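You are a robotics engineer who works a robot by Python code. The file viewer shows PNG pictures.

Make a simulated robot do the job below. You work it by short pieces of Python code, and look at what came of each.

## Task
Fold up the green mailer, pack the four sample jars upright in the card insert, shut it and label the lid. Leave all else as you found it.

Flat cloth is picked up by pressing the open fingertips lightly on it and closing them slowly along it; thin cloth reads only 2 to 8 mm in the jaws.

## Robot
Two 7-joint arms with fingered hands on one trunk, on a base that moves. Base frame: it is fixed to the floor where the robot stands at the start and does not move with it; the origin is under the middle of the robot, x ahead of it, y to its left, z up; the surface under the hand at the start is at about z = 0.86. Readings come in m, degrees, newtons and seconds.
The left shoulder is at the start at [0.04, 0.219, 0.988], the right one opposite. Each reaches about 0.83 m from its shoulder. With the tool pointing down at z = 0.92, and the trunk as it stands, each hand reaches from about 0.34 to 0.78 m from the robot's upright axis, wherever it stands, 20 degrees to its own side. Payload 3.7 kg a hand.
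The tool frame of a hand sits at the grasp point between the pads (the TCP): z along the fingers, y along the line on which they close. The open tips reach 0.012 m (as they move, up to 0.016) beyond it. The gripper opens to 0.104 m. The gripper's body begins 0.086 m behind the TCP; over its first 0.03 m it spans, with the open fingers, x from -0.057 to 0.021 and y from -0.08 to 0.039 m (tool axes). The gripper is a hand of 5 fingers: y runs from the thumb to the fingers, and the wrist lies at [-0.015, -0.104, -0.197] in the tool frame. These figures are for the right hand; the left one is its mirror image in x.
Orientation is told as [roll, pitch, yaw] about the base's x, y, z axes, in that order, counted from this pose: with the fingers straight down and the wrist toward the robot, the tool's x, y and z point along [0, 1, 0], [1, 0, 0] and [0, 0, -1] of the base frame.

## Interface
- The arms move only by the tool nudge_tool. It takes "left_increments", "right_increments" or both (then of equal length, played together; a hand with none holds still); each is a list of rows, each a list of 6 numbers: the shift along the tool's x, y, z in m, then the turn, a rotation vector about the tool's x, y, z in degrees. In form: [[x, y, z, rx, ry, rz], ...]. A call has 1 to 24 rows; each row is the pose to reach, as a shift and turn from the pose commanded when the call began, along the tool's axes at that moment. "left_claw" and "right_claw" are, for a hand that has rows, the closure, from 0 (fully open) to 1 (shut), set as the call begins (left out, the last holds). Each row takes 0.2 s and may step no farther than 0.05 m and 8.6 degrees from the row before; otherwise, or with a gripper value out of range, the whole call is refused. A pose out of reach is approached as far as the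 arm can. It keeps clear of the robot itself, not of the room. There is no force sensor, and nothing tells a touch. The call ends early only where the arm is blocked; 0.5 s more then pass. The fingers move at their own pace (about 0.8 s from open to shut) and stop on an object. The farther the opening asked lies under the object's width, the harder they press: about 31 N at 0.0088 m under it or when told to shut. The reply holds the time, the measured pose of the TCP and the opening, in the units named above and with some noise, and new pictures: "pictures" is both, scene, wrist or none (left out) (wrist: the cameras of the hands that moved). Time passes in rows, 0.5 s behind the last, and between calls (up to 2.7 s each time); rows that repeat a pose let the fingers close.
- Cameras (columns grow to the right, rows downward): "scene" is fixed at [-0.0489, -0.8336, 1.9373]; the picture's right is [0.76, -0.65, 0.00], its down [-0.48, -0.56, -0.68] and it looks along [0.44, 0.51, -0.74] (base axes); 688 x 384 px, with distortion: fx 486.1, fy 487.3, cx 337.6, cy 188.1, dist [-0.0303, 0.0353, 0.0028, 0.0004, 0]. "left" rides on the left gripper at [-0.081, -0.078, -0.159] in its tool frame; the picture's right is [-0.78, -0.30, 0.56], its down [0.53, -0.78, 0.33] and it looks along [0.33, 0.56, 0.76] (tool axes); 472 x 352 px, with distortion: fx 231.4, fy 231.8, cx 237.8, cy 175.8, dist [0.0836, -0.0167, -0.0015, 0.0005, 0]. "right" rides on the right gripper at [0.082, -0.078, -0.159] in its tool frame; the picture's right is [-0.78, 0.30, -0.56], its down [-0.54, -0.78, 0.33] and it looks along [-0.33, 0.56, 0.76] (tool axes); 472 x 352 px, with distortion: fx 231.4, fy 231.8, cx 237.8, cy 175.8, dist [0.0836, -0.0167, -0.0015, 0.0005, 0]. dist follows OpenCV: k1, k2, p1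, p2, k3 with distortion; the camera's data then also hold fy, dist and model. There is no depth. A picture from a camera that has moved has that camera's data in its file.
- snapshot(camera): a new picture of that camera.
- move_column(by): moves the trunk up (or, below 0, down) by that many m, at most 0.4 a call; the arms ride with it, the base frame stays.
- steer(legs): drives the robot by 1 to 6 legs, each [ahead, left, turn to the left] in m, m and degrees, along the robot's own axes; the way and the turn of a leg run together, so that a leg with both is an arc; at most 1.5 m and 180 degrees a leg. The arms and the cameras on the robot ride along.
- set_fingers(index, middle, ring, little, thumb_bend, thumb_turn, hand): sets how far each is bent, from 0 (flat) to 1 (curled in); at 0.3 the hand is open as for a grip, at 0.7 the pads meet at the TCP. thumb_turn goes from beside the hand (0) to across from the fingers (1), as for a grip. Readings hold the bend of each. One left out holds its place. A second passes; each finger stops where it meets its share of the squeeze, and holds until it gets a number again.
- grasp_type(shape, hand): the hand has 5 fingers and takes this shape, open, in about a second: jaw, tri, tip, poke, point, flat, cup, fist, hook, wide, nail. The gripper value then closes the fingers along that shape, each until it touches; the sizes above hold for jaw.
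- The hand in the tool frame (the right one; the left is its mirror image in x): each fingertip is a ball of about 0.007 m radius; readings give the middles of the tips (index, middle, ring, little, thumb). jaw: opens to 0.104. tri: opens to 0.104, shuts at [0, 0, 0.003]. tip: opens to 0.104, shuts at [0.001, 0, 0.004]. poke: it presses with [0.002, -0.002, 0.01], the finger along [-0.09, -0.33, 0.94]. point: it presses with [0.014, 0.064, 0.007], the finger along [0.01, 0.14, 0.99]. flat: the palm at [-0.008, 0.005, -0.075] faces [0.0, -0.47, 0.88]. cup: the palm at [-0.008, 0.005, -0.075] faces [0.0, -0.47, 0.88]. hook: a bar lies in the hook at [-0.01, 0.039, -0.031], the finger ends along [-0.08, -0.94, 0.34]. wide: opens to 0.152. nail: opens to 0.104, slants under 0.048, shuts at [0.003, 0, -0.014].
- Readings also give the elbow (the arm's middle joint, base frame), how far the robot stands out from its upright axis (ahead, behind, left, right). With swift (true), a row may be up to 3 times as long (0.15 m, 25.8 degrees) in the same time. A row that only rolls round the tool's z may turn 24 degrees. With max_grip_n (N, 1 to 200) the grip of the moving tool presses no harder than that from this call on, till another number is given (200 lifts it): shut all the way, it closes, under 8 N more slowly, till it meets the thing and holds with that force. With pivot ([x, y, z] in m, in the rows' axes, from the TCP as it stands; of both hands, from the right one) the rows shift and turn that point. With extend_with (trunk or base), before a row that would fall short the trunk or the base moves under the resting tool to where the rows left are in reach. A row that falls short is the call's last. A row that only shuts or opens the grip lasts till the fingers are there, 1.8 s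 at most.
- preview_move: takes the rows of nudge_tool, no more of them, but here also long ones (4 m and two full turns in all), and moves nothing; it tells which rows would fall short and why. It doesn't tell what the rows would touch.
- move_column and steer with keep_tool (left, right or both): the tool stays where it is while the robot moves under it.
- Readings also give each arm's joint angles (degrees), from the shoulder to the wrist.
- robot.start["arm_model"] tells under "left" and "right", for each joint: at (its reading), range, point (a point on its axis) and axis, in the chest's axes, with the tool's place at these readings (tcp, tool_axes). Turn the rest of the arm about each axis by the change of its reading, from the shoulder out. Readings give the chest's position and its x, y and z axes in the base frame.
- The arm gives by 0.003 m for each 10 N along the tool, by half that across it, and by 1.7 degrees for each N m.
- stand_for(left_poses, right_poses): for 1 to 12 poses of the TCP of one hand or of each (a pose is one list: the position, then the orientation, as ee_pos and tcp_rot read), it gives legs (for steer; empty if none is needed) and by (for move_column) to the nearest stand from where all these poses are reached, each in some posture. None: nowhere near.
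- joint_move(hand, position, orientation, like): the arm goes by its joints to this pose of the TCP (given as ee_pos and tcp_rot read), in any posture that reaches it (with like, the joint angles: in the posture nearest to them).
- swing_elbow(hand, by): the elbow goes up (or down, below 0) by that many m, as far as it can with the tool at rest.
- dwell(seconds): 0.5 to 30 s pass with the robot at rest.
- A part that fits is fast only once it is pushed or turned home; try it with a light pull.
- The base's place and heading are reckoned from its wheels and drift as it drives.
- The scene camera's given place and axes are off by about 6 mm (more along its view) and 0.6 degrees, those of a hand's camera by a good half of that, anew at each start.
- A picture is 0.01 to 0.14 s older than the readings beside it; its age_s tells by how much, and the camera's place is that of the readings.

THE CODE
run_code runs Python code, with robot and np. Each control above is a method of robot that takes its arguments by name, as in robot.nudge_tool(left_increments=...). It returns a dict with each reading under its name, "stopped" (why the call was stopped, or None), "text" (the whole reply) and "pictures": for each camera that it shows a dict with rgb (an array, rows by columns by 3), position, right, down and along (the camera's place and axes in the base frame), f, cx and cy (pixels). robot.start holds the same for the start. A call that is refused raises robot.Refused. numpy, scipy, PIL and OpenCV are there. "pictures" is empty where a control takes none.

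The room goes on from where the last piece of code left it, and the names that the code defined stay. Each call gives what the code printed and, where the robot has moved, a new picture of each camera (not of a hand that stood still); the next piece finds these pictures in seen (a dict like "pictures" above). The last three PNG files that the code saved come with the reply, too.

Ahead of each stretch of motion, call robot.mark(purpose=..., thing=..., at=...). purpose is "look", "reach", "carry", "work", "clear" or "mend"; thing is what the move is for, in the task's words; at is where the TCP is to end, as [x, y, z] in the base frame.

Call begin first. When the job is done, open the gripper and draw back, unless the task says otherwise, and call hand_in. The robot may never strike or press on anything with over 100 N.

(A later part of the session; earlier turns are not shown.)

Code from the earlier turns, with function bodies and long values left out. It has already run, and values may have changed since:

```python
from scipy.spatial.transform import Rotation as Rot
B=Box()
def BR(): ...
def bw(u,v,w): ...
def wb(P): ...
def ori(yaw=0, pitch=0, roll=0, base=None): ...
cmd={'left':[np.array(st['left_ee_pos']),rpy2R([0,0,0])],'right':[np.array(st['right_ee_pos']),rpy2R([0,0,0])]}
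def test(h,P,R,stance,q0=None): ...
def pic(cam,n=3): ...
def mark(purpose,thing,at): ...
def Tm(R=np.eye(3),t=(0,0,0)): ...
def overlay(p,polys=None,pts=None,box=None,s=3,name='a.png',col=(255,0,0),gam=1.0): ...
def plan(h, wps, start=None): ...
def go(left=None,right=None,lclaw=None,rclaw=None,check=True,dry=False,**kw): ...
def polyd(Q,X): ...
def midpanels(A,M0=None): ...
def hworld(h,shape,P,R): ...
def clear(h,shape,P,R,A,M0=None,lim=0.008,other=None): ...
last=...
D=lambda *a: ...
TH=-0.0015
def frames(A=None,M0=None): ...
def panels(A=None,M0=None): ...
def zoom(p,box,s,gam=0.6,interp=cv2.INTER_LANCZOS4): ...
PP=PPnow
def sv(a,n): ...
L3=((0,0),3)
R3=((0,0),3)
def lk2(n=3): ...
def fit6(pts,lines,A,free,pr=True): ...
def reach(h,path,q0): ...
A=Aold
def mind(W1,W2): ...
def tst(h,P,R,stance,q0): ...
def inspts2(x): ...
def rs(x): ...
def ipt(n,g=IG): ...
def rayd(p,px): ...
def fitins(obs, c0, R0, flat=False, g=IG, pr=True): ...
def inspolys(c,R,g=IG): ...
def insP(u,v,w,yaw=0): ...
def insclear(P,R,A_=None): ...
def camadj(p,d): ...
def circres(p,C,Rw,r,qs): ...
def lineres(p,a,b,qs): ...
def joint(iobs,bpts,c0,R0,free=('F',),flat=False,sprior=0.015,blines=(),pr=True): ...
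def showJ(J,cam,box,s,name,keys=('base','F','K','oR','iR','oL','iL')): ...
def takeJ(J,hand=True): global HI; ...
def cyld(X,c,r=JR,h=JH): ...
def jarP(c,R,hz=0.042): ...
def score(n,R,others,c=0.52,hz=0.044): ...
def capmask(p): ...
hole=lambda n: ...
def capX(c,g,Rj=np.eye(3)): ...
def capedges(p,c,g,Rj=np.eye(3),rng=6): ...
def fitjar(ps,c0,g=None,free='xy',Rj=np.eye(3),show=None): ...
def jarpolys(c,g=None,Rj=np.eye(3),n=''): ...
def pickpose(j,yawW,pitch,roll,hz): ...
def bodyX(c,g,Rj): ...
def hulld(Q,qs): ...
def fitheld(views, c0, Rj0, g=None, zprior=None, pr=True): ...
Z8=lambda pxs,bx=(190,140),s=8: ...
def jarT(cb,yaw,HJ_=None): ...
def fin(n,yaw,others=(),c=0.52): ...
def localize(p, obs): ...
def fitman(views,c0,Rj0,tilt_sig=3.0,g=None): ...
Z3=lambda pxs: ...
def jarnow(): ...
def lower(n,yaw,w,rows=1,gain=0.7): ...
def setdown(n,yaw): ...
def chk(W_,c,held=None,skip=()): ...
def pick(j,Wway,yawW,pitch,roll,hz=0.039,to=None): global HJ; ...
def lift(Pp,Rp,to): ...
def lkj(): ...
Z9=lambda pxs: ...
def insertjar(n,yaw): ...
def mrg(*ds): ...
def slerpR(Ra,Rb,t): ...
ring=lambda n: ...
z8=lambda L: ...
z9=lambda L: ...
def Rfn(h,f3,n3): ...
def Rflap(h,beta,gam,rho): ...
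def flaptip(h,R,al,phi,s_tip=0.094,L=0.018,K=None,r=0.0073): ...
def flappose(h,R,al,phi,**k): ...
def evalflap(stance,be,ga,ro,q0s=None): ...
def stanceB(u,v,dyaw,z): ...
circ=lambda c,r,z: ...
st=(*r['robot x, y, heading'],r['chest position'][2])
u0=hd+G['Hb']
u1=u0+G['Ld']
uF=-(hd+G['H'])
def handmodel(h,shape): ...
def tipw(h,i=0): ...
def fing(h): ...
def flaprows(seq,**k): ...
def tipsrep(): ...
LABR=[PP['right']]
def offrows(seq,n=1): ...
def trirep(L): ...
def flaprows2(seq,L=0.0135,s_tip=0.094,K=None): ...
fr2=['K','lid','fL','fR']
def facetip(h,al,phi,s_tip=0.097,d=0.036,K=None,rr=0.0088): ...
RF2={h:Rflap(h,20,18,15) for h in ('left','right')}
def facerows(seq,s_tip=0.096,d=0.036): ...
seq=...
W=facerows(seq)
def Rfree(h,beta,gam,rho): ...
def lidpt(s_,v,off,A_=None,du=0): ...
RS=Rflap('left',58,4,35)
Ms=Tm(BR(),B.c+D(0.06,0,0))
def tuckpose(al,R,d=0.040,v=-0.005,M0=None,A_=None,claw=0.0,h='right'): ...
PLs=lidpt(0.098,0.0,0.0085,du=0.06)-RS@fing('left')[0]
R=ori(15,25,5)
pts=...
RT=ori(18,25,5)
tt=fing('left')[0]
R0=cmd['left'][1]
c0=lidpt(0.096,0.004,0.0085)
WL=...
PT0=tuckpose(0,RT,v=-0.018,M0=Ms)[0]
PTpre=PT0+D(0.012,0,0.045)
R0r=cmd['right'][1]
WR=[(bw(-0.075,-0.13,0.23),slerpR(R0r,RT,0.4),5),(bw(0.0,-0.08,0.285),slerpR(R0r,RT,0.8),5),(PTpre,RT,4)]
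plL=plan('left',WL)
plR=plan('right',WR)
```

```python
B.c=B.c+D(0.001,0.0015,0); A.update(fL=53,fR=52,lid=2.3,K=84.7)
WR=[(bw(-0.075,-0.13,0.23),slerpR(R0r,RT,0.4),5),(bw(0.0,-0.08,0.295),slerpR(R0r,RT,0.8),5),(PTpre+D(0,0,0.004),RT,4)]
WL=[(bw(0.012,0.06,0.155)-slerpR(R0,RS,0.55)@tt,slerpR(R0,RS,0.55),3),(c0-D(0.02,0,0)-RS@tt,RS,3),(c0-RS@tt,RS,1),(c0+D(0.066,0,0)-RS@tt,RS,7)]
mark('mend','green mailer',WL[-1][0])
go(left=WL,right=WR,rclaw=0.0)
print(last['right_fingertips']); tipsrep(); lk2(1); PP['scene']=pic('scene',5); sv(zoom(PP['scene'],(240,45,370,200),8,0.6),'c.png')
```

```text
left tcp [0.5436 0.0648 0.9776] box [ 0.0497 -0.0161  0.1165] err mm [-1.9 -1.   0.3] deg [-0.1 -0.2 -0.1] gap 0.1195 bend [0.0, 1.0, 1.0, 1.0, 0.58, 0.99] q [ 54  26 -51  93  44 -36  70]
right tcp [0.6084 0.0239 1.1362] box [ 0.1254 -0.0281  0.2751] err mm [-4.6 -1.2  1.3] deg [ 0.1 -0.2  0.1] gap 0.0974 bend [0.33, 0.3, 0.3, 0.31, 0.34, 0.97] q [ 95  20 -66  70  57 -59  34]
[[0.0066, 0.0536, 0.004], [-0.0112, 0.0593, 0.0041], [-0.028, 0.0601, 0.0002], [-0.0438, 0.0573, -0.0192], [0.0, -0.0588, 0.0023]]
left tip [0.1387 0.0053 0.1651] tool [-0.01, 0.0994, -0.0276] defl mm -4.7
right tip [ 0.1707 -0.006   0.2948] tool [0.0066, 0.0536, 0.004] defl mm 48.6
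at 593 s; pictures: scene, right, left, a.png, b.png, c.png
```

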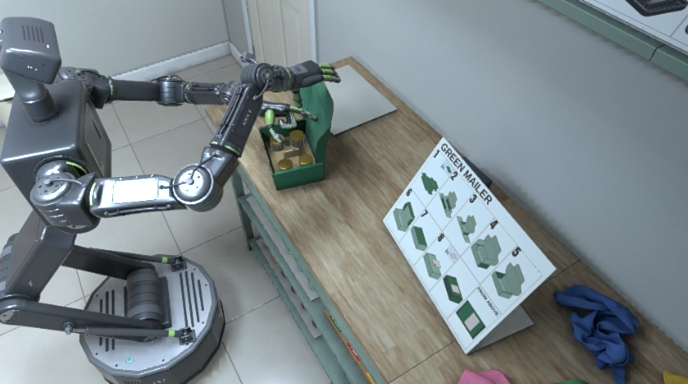

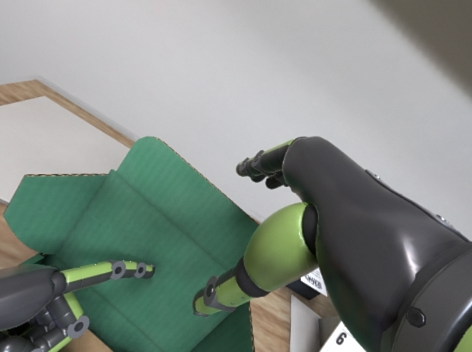

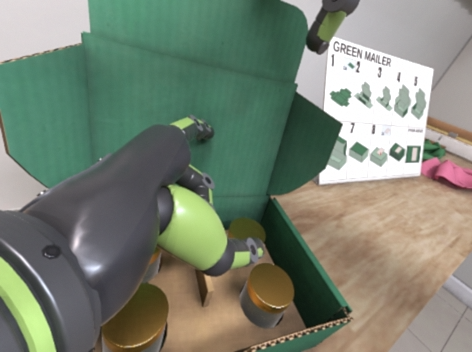

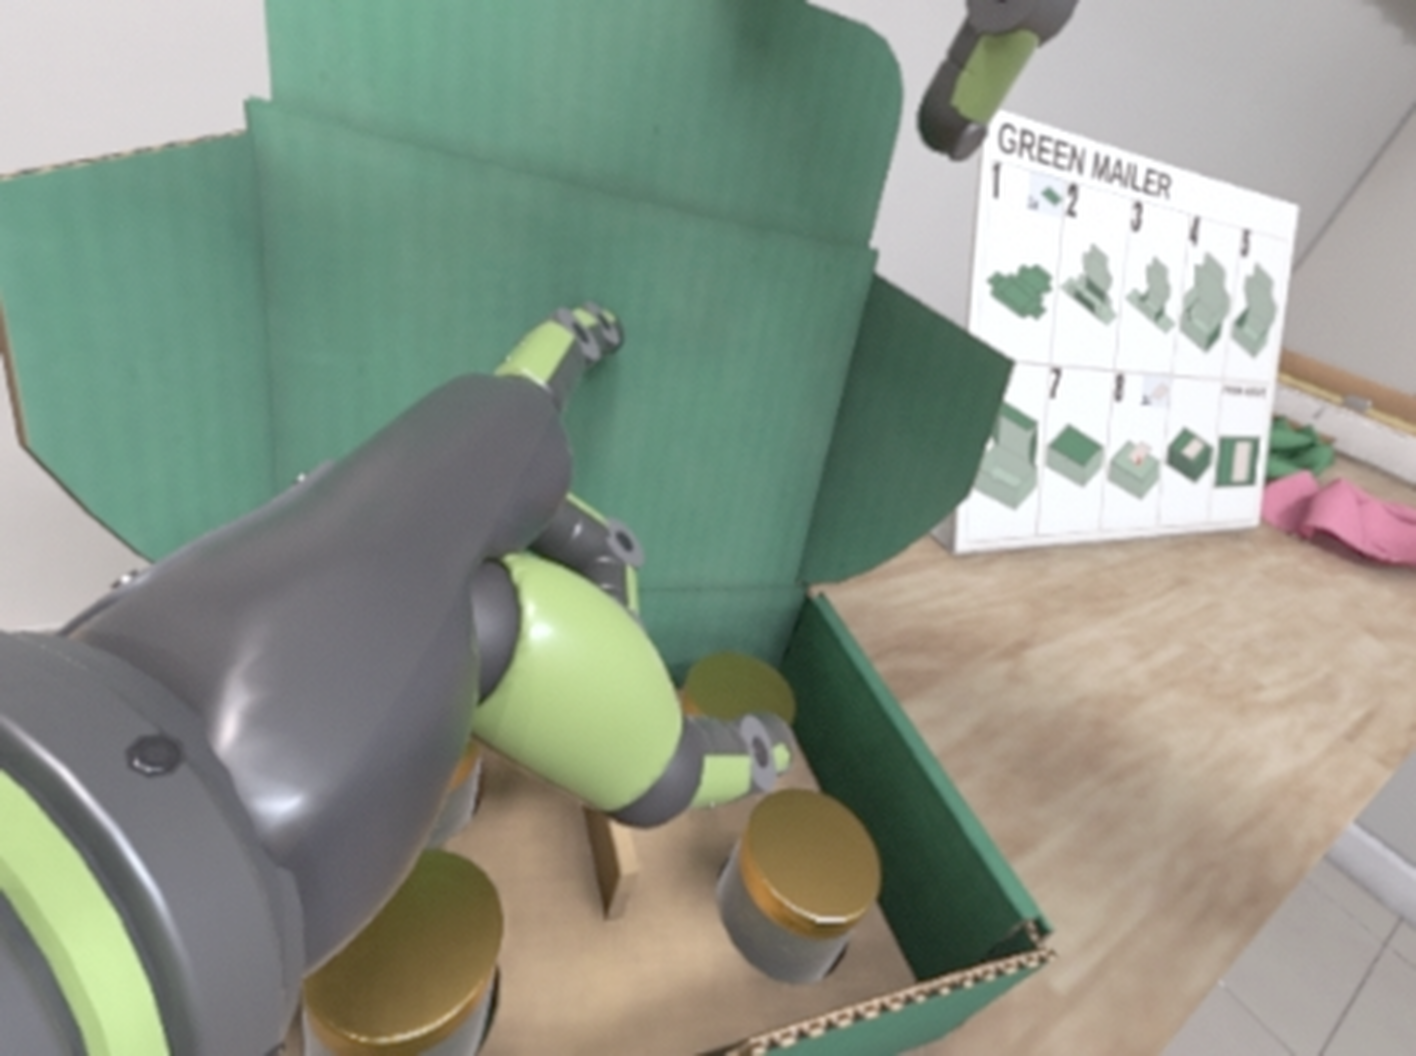

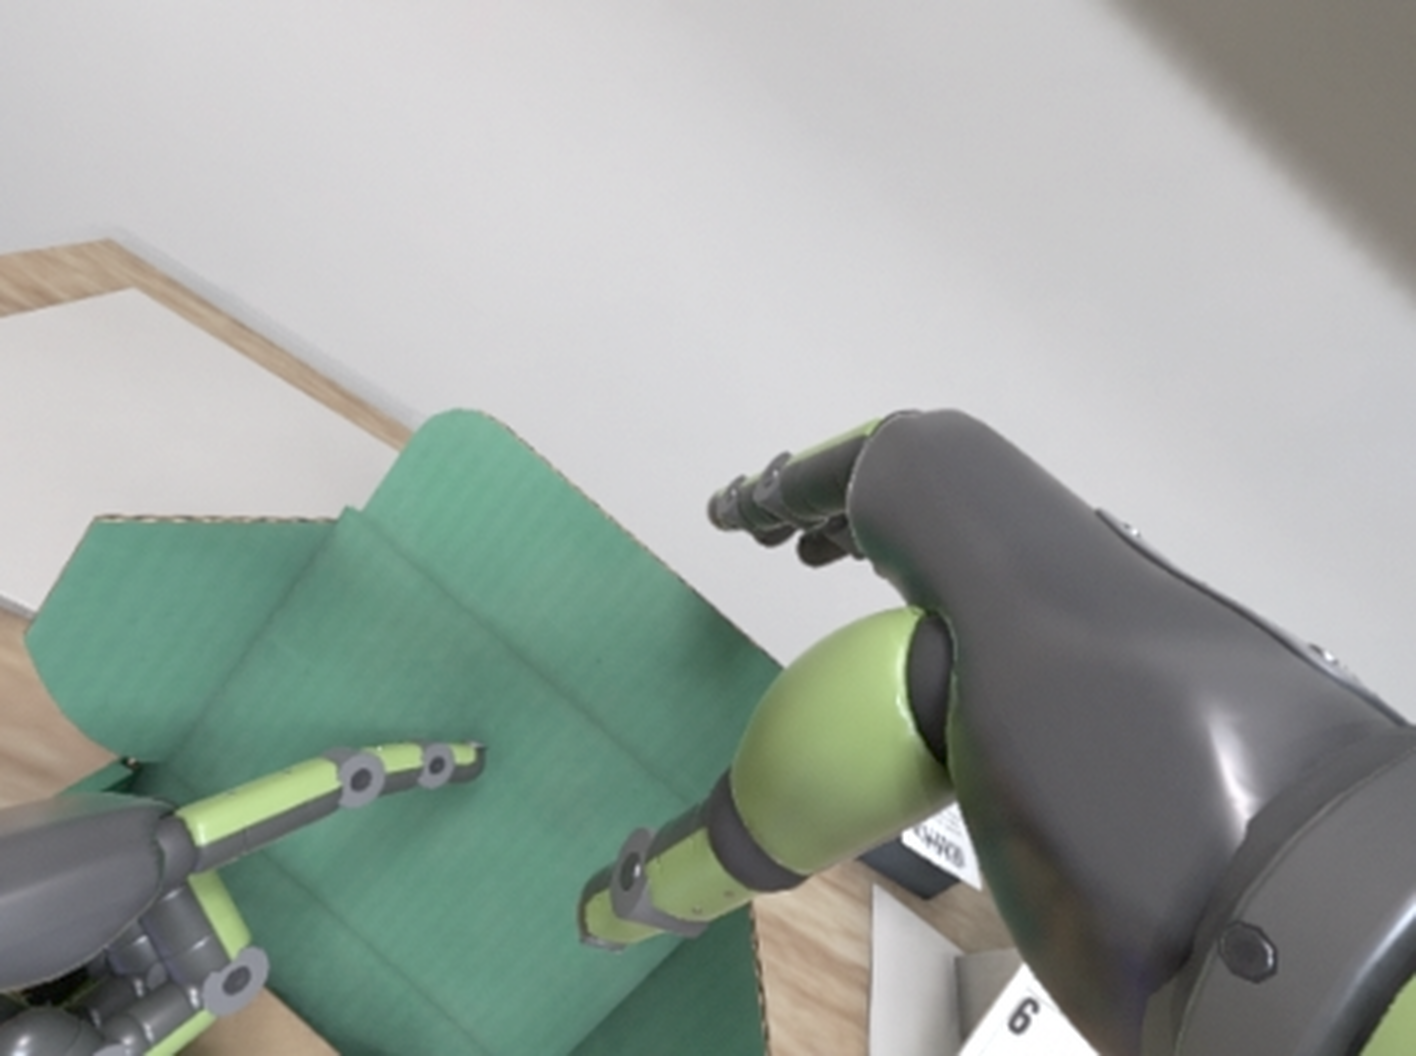

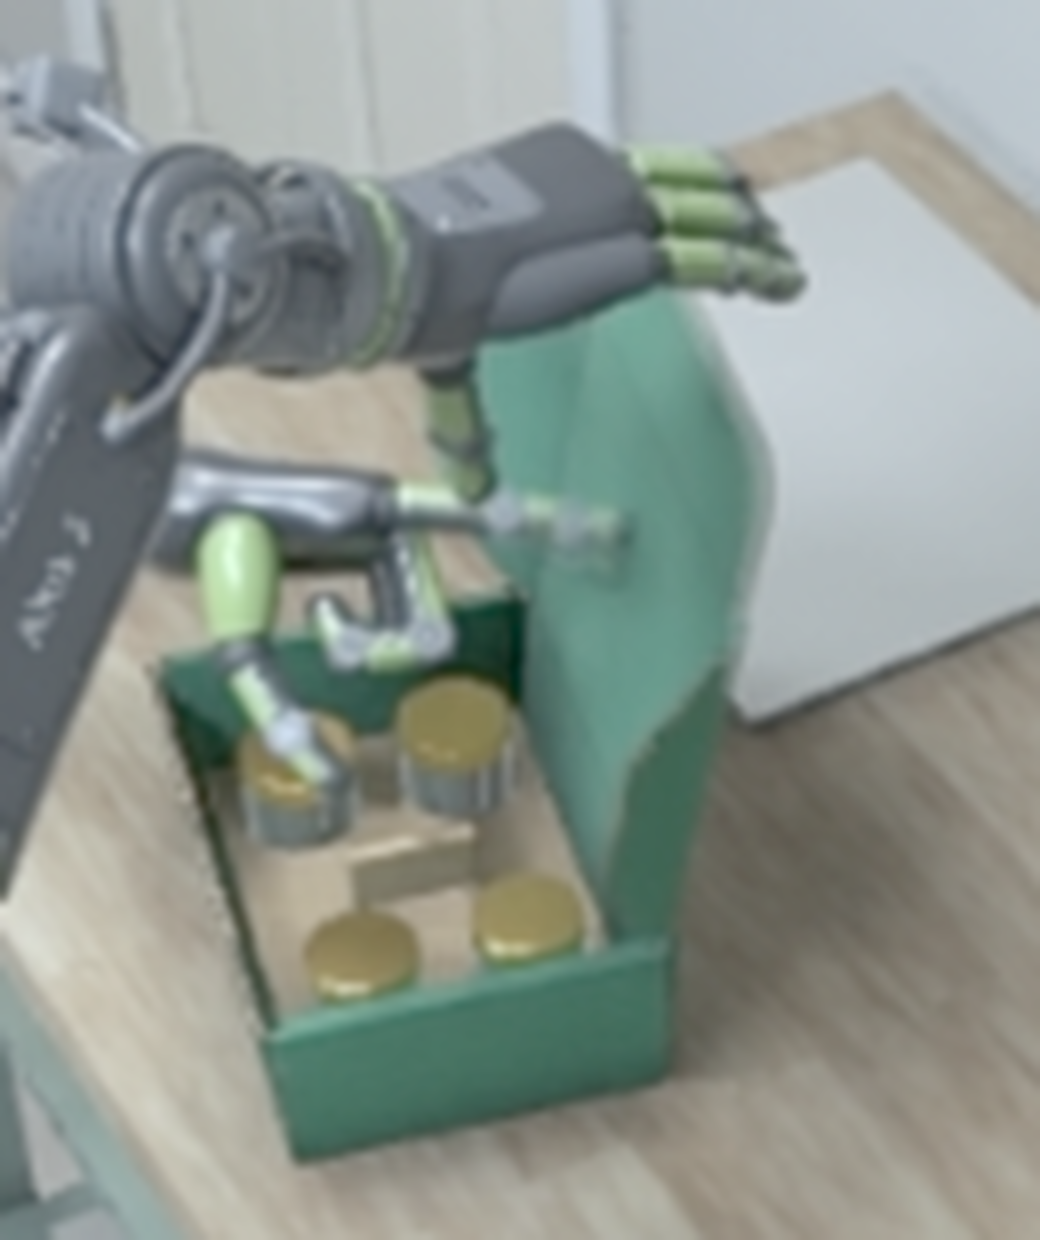

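```python
lk2(3); PP['scene']=pic('scene',3); sv(zoom(PP['scene'],(240,45,370,200),8,0.6),'c.png'); LABR.append(PP['right'])
```

```text
at 599 s; pictures: a.png, b.png, c.png
```

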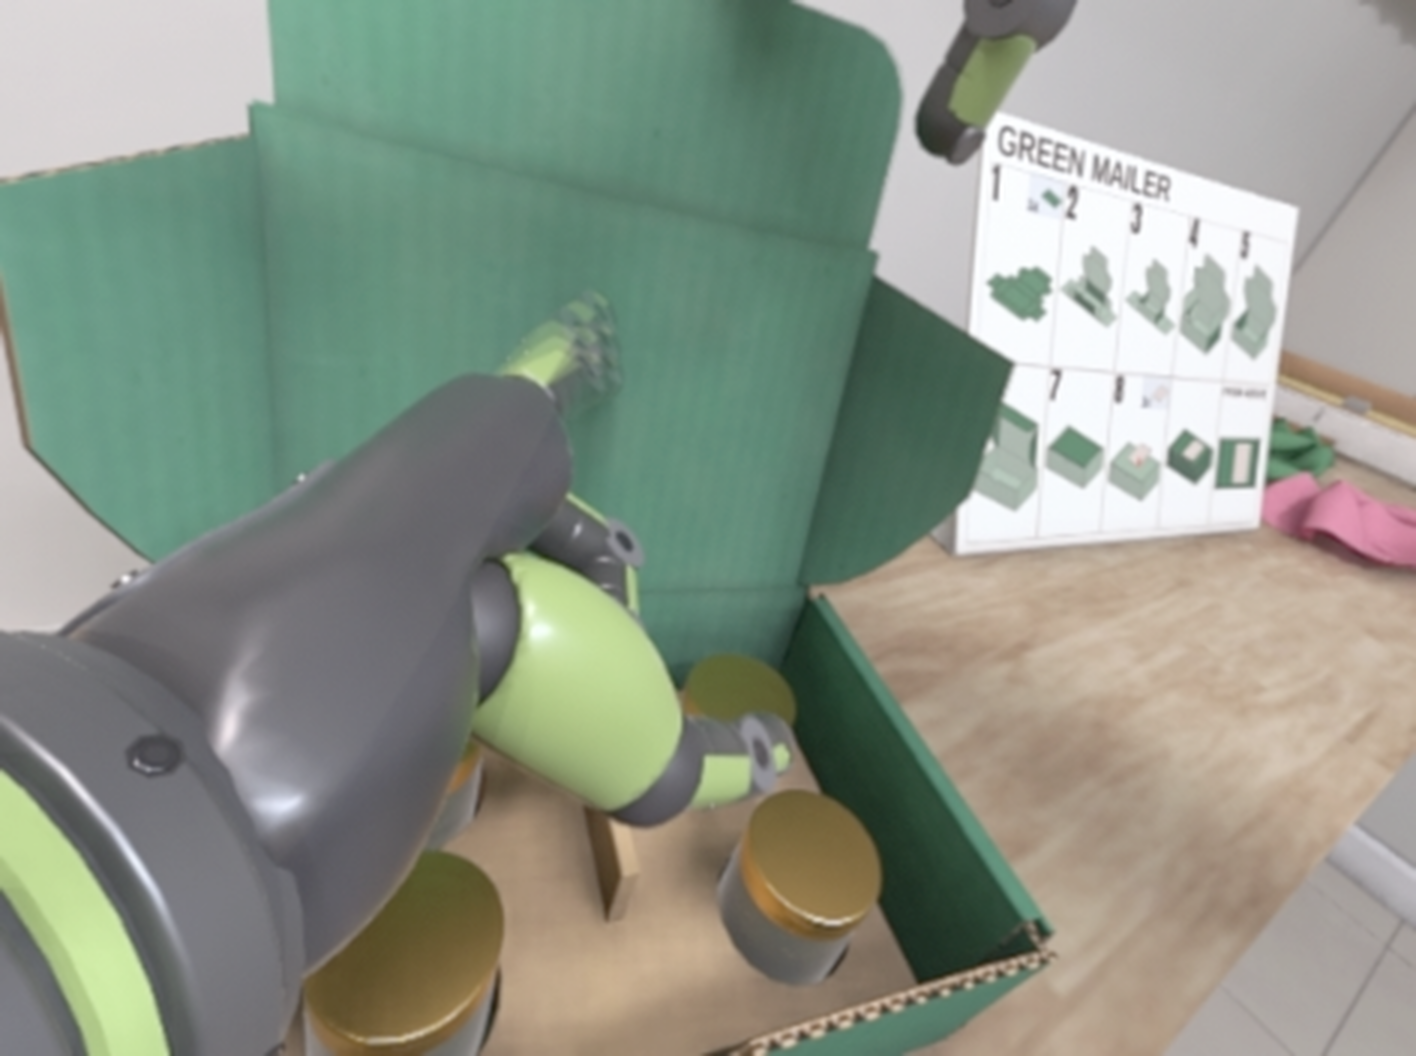

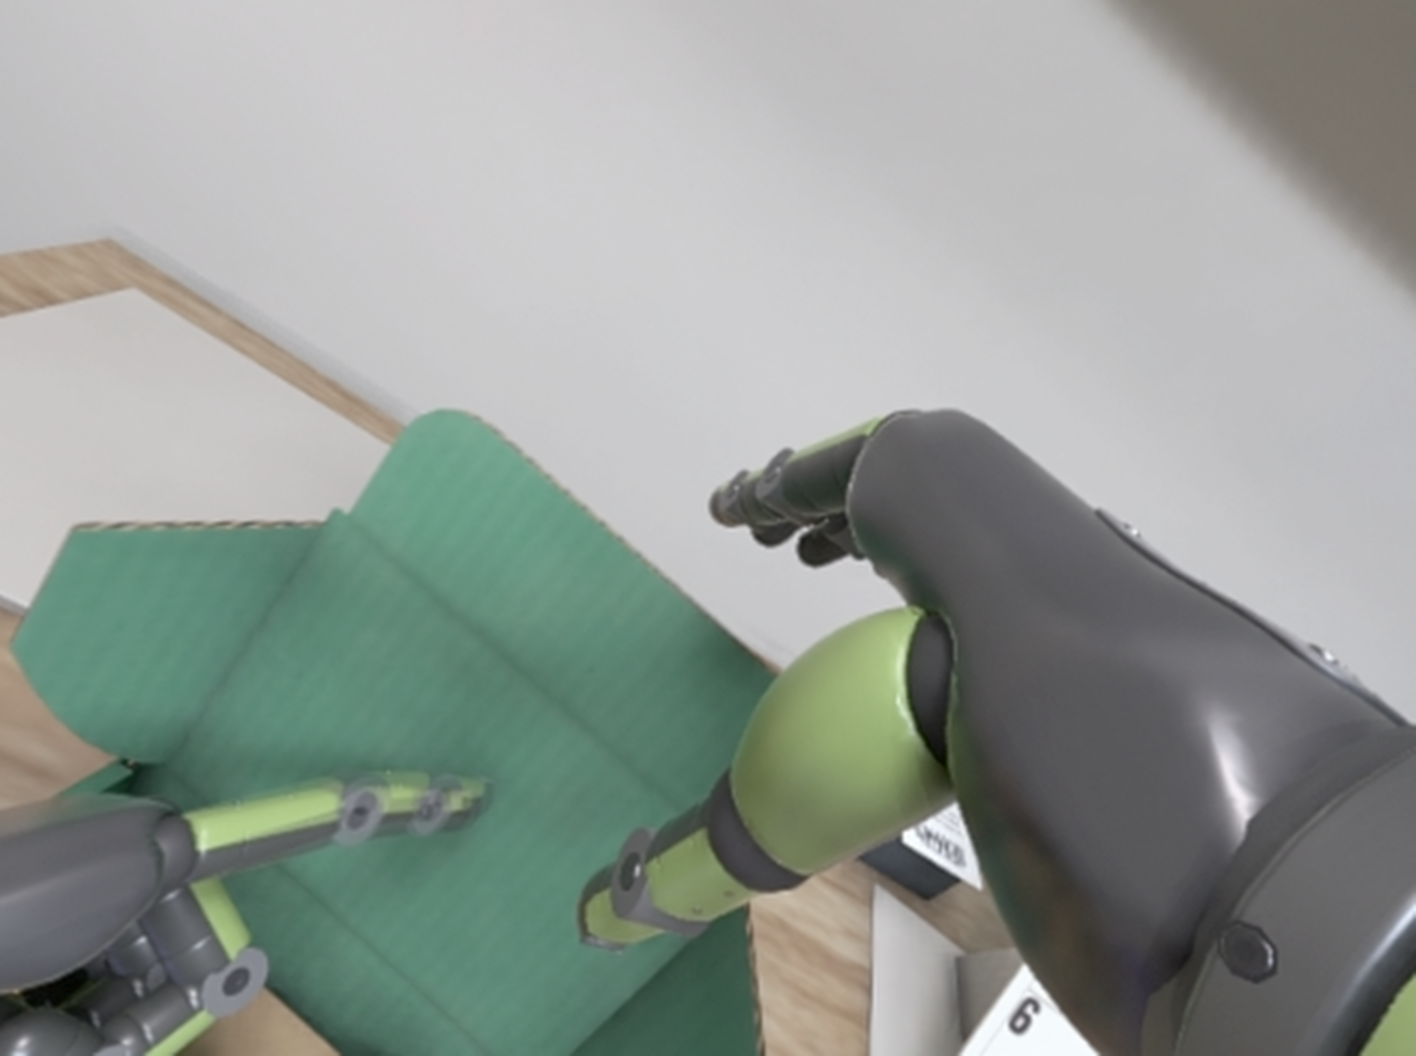

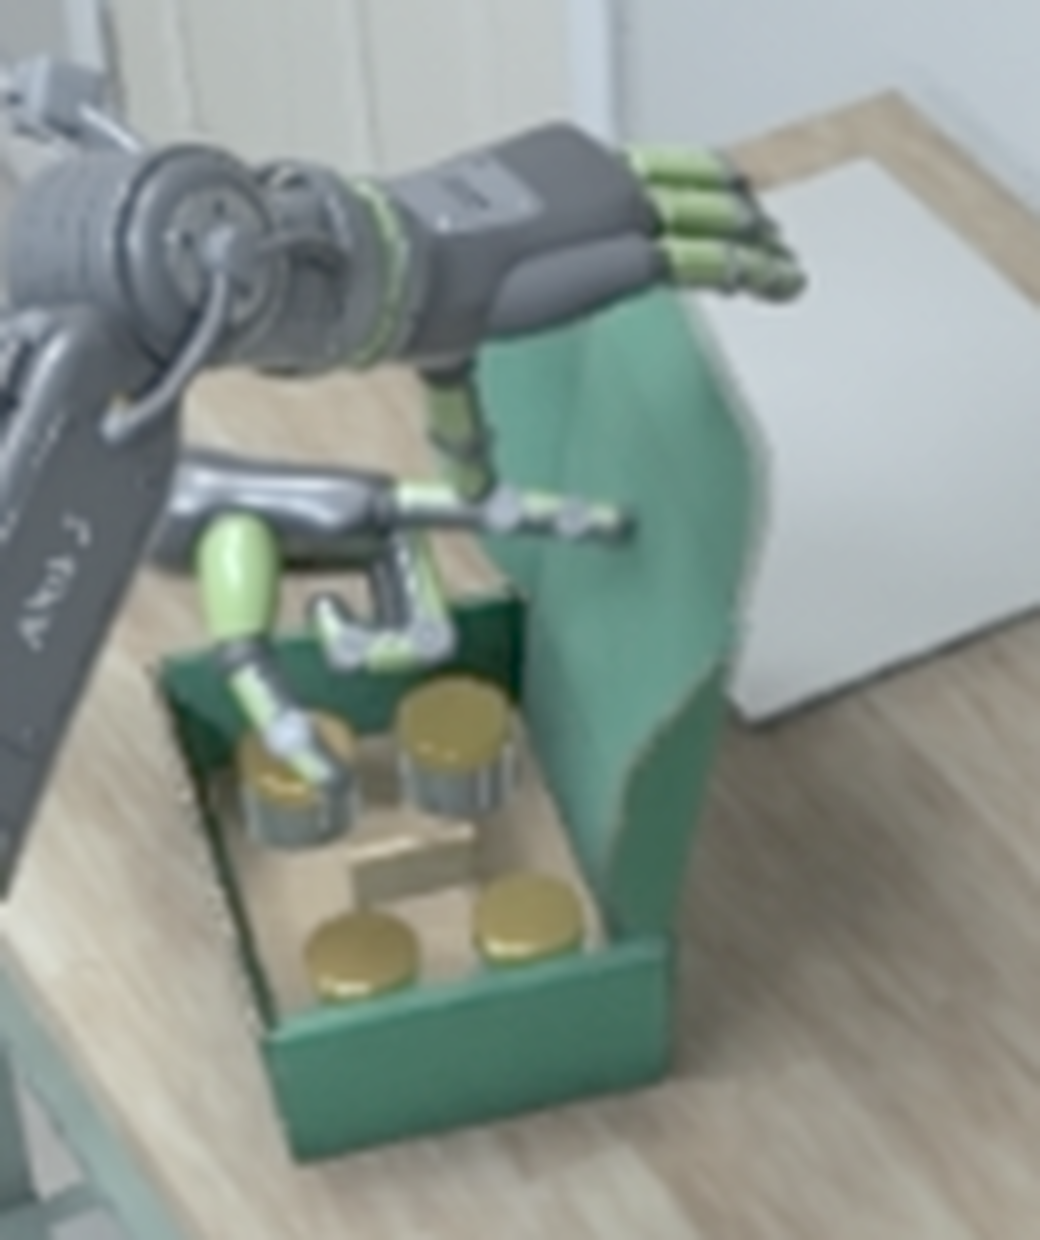

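```python
B.c=B.c+D(0.045,0,0)
pts=[('left','lid',u1,0.0965,0,(250,101),L3),('left','lid',u1,-0.0965,0,(877,252),L3),('left','fR',u0+0.1125,-0.156,0,(1012,363),L3),('left','fR',u0+0.059,-0.156,0,(971,494),L3),('left','fL',u0+0.059,0.156,0,(28,445),L3),
('left','F',uF,-0.1037,-0.0015,(1052,958),L3),('left','lid',u0,-0.0965,0,(803,586),L3),
('right','lid',u1,0.0965,0,(336,510),R3),('right','fL',u0+0.1125,0.156,0,(72,529),R3),('right','fL',u0+0.059,0.156,0,(12,648),R3),('right','lid',u0,0.0965,0,(170,765),R3)]
lines=[('right','tuck',(u1+0.06,-0.07,0),(u1+0.06,0.07,0),[(520,455),(620,540),(740,642)],R3),('right','lid',(u1,-0.07,0),(u1,0.07,0),[(450,610),(600,742)],R3)]
fr3=['K','lid','fL','fR','tuck']; x=fit6(pts,lines,A,fr3)
A2={**A,**dict(zip(fr3,x[6:]))}; M0=Tm(BR()@Rot.from_euler('z',x[5],degrees=True).as_matrix(),B.c+D(x[0],x[1],0))
pn={k:v for k,v in panels(A2,M0).items() if k in('lid','fL','fR','tuck','K','F','oR')}
overlay(PP['scene'],pn,box=(240,45,370,200),s=8,name='c.png',gam=0.7); print(last['left_shape'],last['right_shape'])
```

```text
d(uvw) [0.8 2.4 1.7] rot [ 0.11  0.42 -0.66] {'K': np.float64(81.2), 'lid': np.float64(-0.7), 'fL': np.float64(50.4), 'fR': np.float64(29.0), 'tuck': np.float64(-4.0)} [0.7 3.3 2.5 1.  8.  0.  3.9 1.  2.2 0.8 0.4] [-0.5 -0.1  0.6 -0.3 -0.6]
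fingers jaw
at 599 s; pictures: c.png
```

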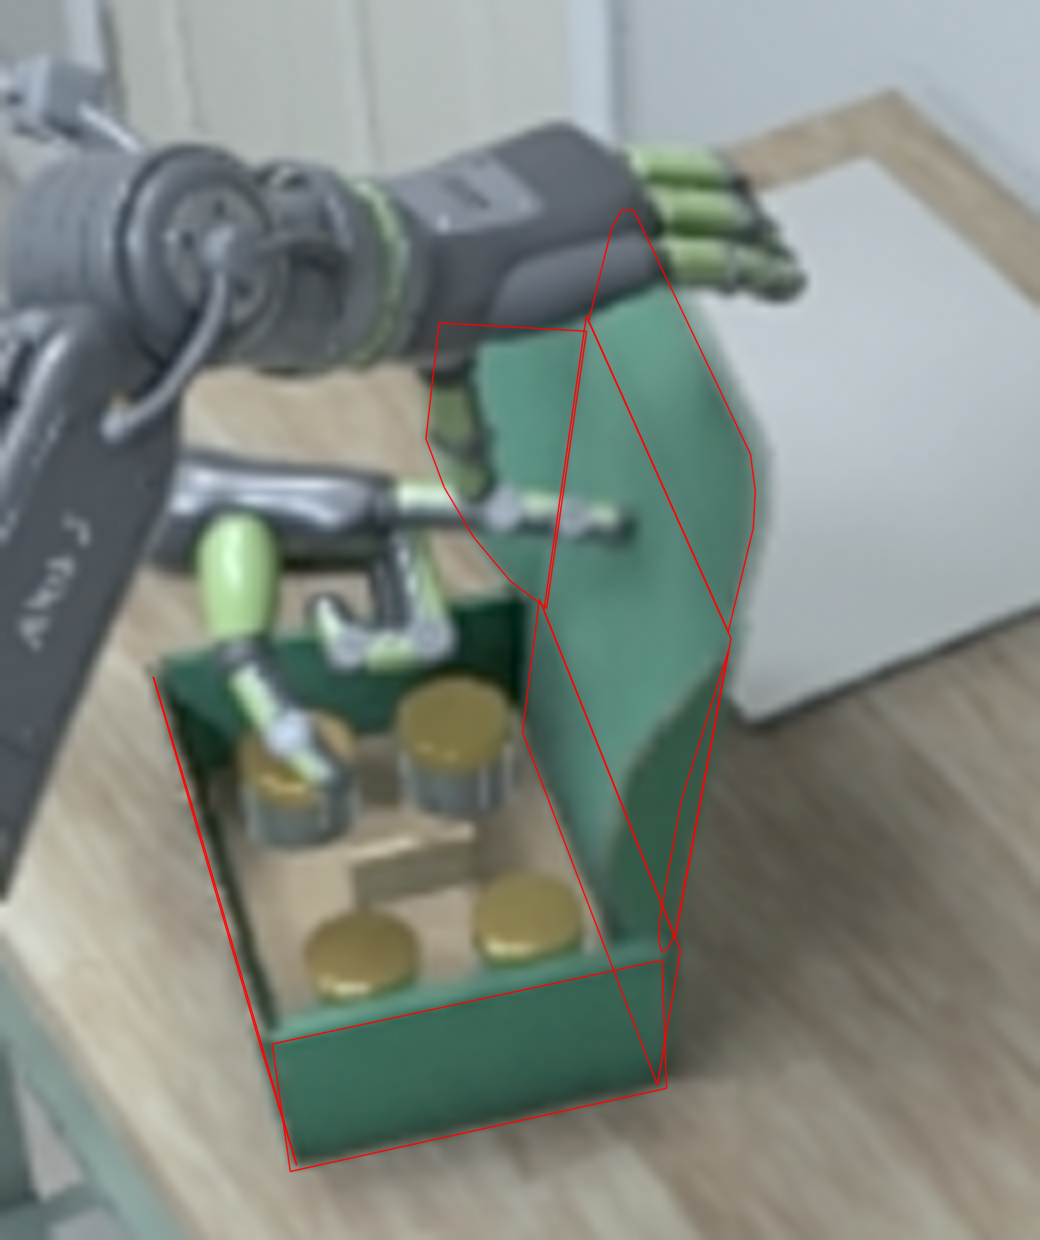

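```python
B.c=B.c+D(0.003,0.002,0); B.yaw-=0.5; A.update(K=84,lid=0.5,fL=52,fR=52,tuck=0)
def Ryz(y,z):
    z=np.array(z,float); z/=np.linalg.norm(z); y=np.array(y,float); y-=z*(y@z); y/=np.linalg.norm(y); return BR()@np.c_[np.cross(y,z),y,z]
print(np.round(BR().T@cmd['left'][1],2))
RS2=Ryz((1,0.2,0.12),(0.22,-1,-0.12)); shp=('tri',0.35)
ti=handmodel('left',shp)['index'][-1,:3]; P=lidpt(0.088,-0.008,0.03)-RS2@ti
for it in range(80):
    if min(c[0] for c in clear('left',shp,P,RS2,A,lim=0.1) if c[2]=='lid')<=0: break
    P=P+D(0.0005,0,0)
PS2=P; print(np.round(wb(P),3),np.round(wb(cmd['left'][0]),3),clear('left',shp,P,RS2,A,lim=0.02),clear('left',0.35,P,RS2,A,lim=0.02),tst('left',P,RS2,st,last['left_joint angles']),np.degrees(Rot.from_matrix(RS2.T@cmd['left'][1]).magnitude()))
for al in (0,15,30,45,60,75,90,100,110):
    P,_=tuckpose(al,RT,v=-0.02); A2={**A,'tuck':al}
    print(al,np.round(wb(P+RT@handmodel('right',0.0)['middle'][-1,:3]),3),clear('left',shp,PS2,RS2,A2,lim=0.012)[:4], round(float(mind(hworld('right',0.0,P,RT),hworld('left',shp,PS2,RS2))),3))
print(np.round(wb(cmd['right'][0]+RT@handmodel('right',0.0)['middle'][-1,:3]),3))
```

```text
[[ 0.19  0.96  0.18]
 [ 0.55  0.05 -0.83]
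 [-0.81  0.26 -0.53]]
[ 0.035 -0.01   0.147] [ 0.004 -0.017  0.116] [(0, 'middle8', 'lid'), (3, 'index8', 'lid'), (15, 'palm15', 'lid'), (18, 'ring0', 'lid'), (19, 'palm15', 'fL')] [(-2, 'little8', 'lid'), (-2, 'ring8', 'lid'), (0, 'middle8', 'lid'), (3, 'index8', 'lid'), (15, 'palm15', 'lid'), (19, 'palm15', 'fL')] 44(e82) 27.28385477796699
0 [ 0.128 -0.02   0.241] [(0, 'middle8', 'lid'), (3, 'index8', 'lid')] 0.047
15 [ 0.107 -0.02   0.248] [(0, 'middle8', 'lid'), (3, 'index8', 'lid')] 0.048
30 [ 0.089 -0.02   0.248] [(0, 'middle8', 'lid'), (3, 'index8', 'lid')] 0.049
45 [ 0.075 -0.02   0.244] [(0, 'middle8', 'lid'), (3, 'index8', 'lid')] 0.049
60 [ 0.065 -0.02   0.237] [(0, 'middle8', 'lid'), (3, 'index8', 'lid')] 0.049
75 [ 0.057 -0.02   0.228] [(0, 'middle8', 'lid'), (3, 'index8', 'lid')] 0.048
90 [ 0.052 -0.02   0.218] [(0, 'middle8', 'lid'), (3, 'index8', 'lid')] 0.047
100 [ 0.051 -0.02   0.21 ] [(0, 'middle8', 'lid'), (3, 'index8', 'lid')] 0.045
110 [ 0.05  -0.02   0.204] [(0, 'middle8', 'lid'), (3, 'index8', 'lid'), (8, 'palm1', 'tuck')] 0.04
[ 0.139 -0.02   0.293]
at 599 s; pictures: none, as the robot has not moved
```

```python
RS2=Ryz((1,0.2,-0.12),(0.22,-1,-0.12)); P=lidpt(0.100,-0.010,0.03)-RS2@ti
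for it in range(80):
    if min(c[0] for c in clear('left',shp,P,RS2,A,lim=0.1) if c[2]=='lid')<=0: break
    P=P+D(0.0005,0,0)
PS2=P+D(0.003,0,0); print(clear('left',shp,PS2,RS2,A,lim=0.02),tst('left',PS2,RS2,st,last['left_joint angles']))
Pl,Rl=cmd['left']; Pt0=tuckpose(0,RT,v=-0.02)[0]
WL=[(Pl+0.35*(PS2-Pl)+D(-0.012,0,0),slerpR(Rl,RS2,0.45),3),(PS2-D(0.008,0,0),RS2,3),(PS2,RS2,1)]
WR=[(Pt0+D(0.014,0,0.03),RT,3),(Pt0+D(0.010,0,0.0),RT,3),(Pt0+D(0.005,0,0.0),RT,1)]
for al in (0,5,11,18,26,35,45): WR.append((tuckpose(al,RT,v=-0.02)[0]+D(0.002,0,0),RT,1)); WL.append((PS2,RS2,1))
mark('work','tuck flap of the green mailer',tuckpose(110,RT,v=-0.02)[0])
go(left=WL,right=WR,lclaw=0.35)
print(last['left_shape'],last['left_fingertips'],last['right_fingertips']); lk2(1); PP['scene']=pic('scene',1); sv(zoom(PP['scene'],(240,45,370,200),8,0.6),'c.png')
```

```text
[(-3, 'index8', 'lid'), (-2, 'middle8', 'lid'), (18, 'palm0', 'lid'), (19, 'ring0', 'lid')] 41(e83)
left tcp [0.5779 0.0531 1.0307] box [ 0.038  -0.0149  0.1696] err mm [-2.6 -1.8  1. ] deg [-0.   0.4 -0.2] gap 0.067 bend [0.45, 0.44, 0.95, 0.96, 0.44, 0.99] q [ 51  19 -39  86  48 -35  90]
right tcp [0.5563 0.0463 1.0862] box [ 0.0209 -0.0299  0.2251] err mm [ 0.1 -2.   0.7] deg [ 0.3 -0.  -0.1] gap 0.0983 bend [0.29, 0.3, 0.3, 0.31, 0.34, 0.97] q [ 89  29 -69  92  49 -62  48]
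tri [[-0.007, 0.0395, 0.0039], [0.0093, 0.0399, 0.0043], [0.0245, -0.0066, -0.0556], [0.0363, -0.0088, -0.0618], [-0.0001, -0.0413, 0.0028]] [[0.0054, 0.0599, 0.0026], [-0.0112, 0.0593, 0.0041], [-0.028, 0.0601, 0.0002], [-0.0438, 0.0573, -0.0192], [0.0, -0.0588, 0.0023]]
at 602 s; pictures: scene, right, left, a.png, b.png, c.png
```

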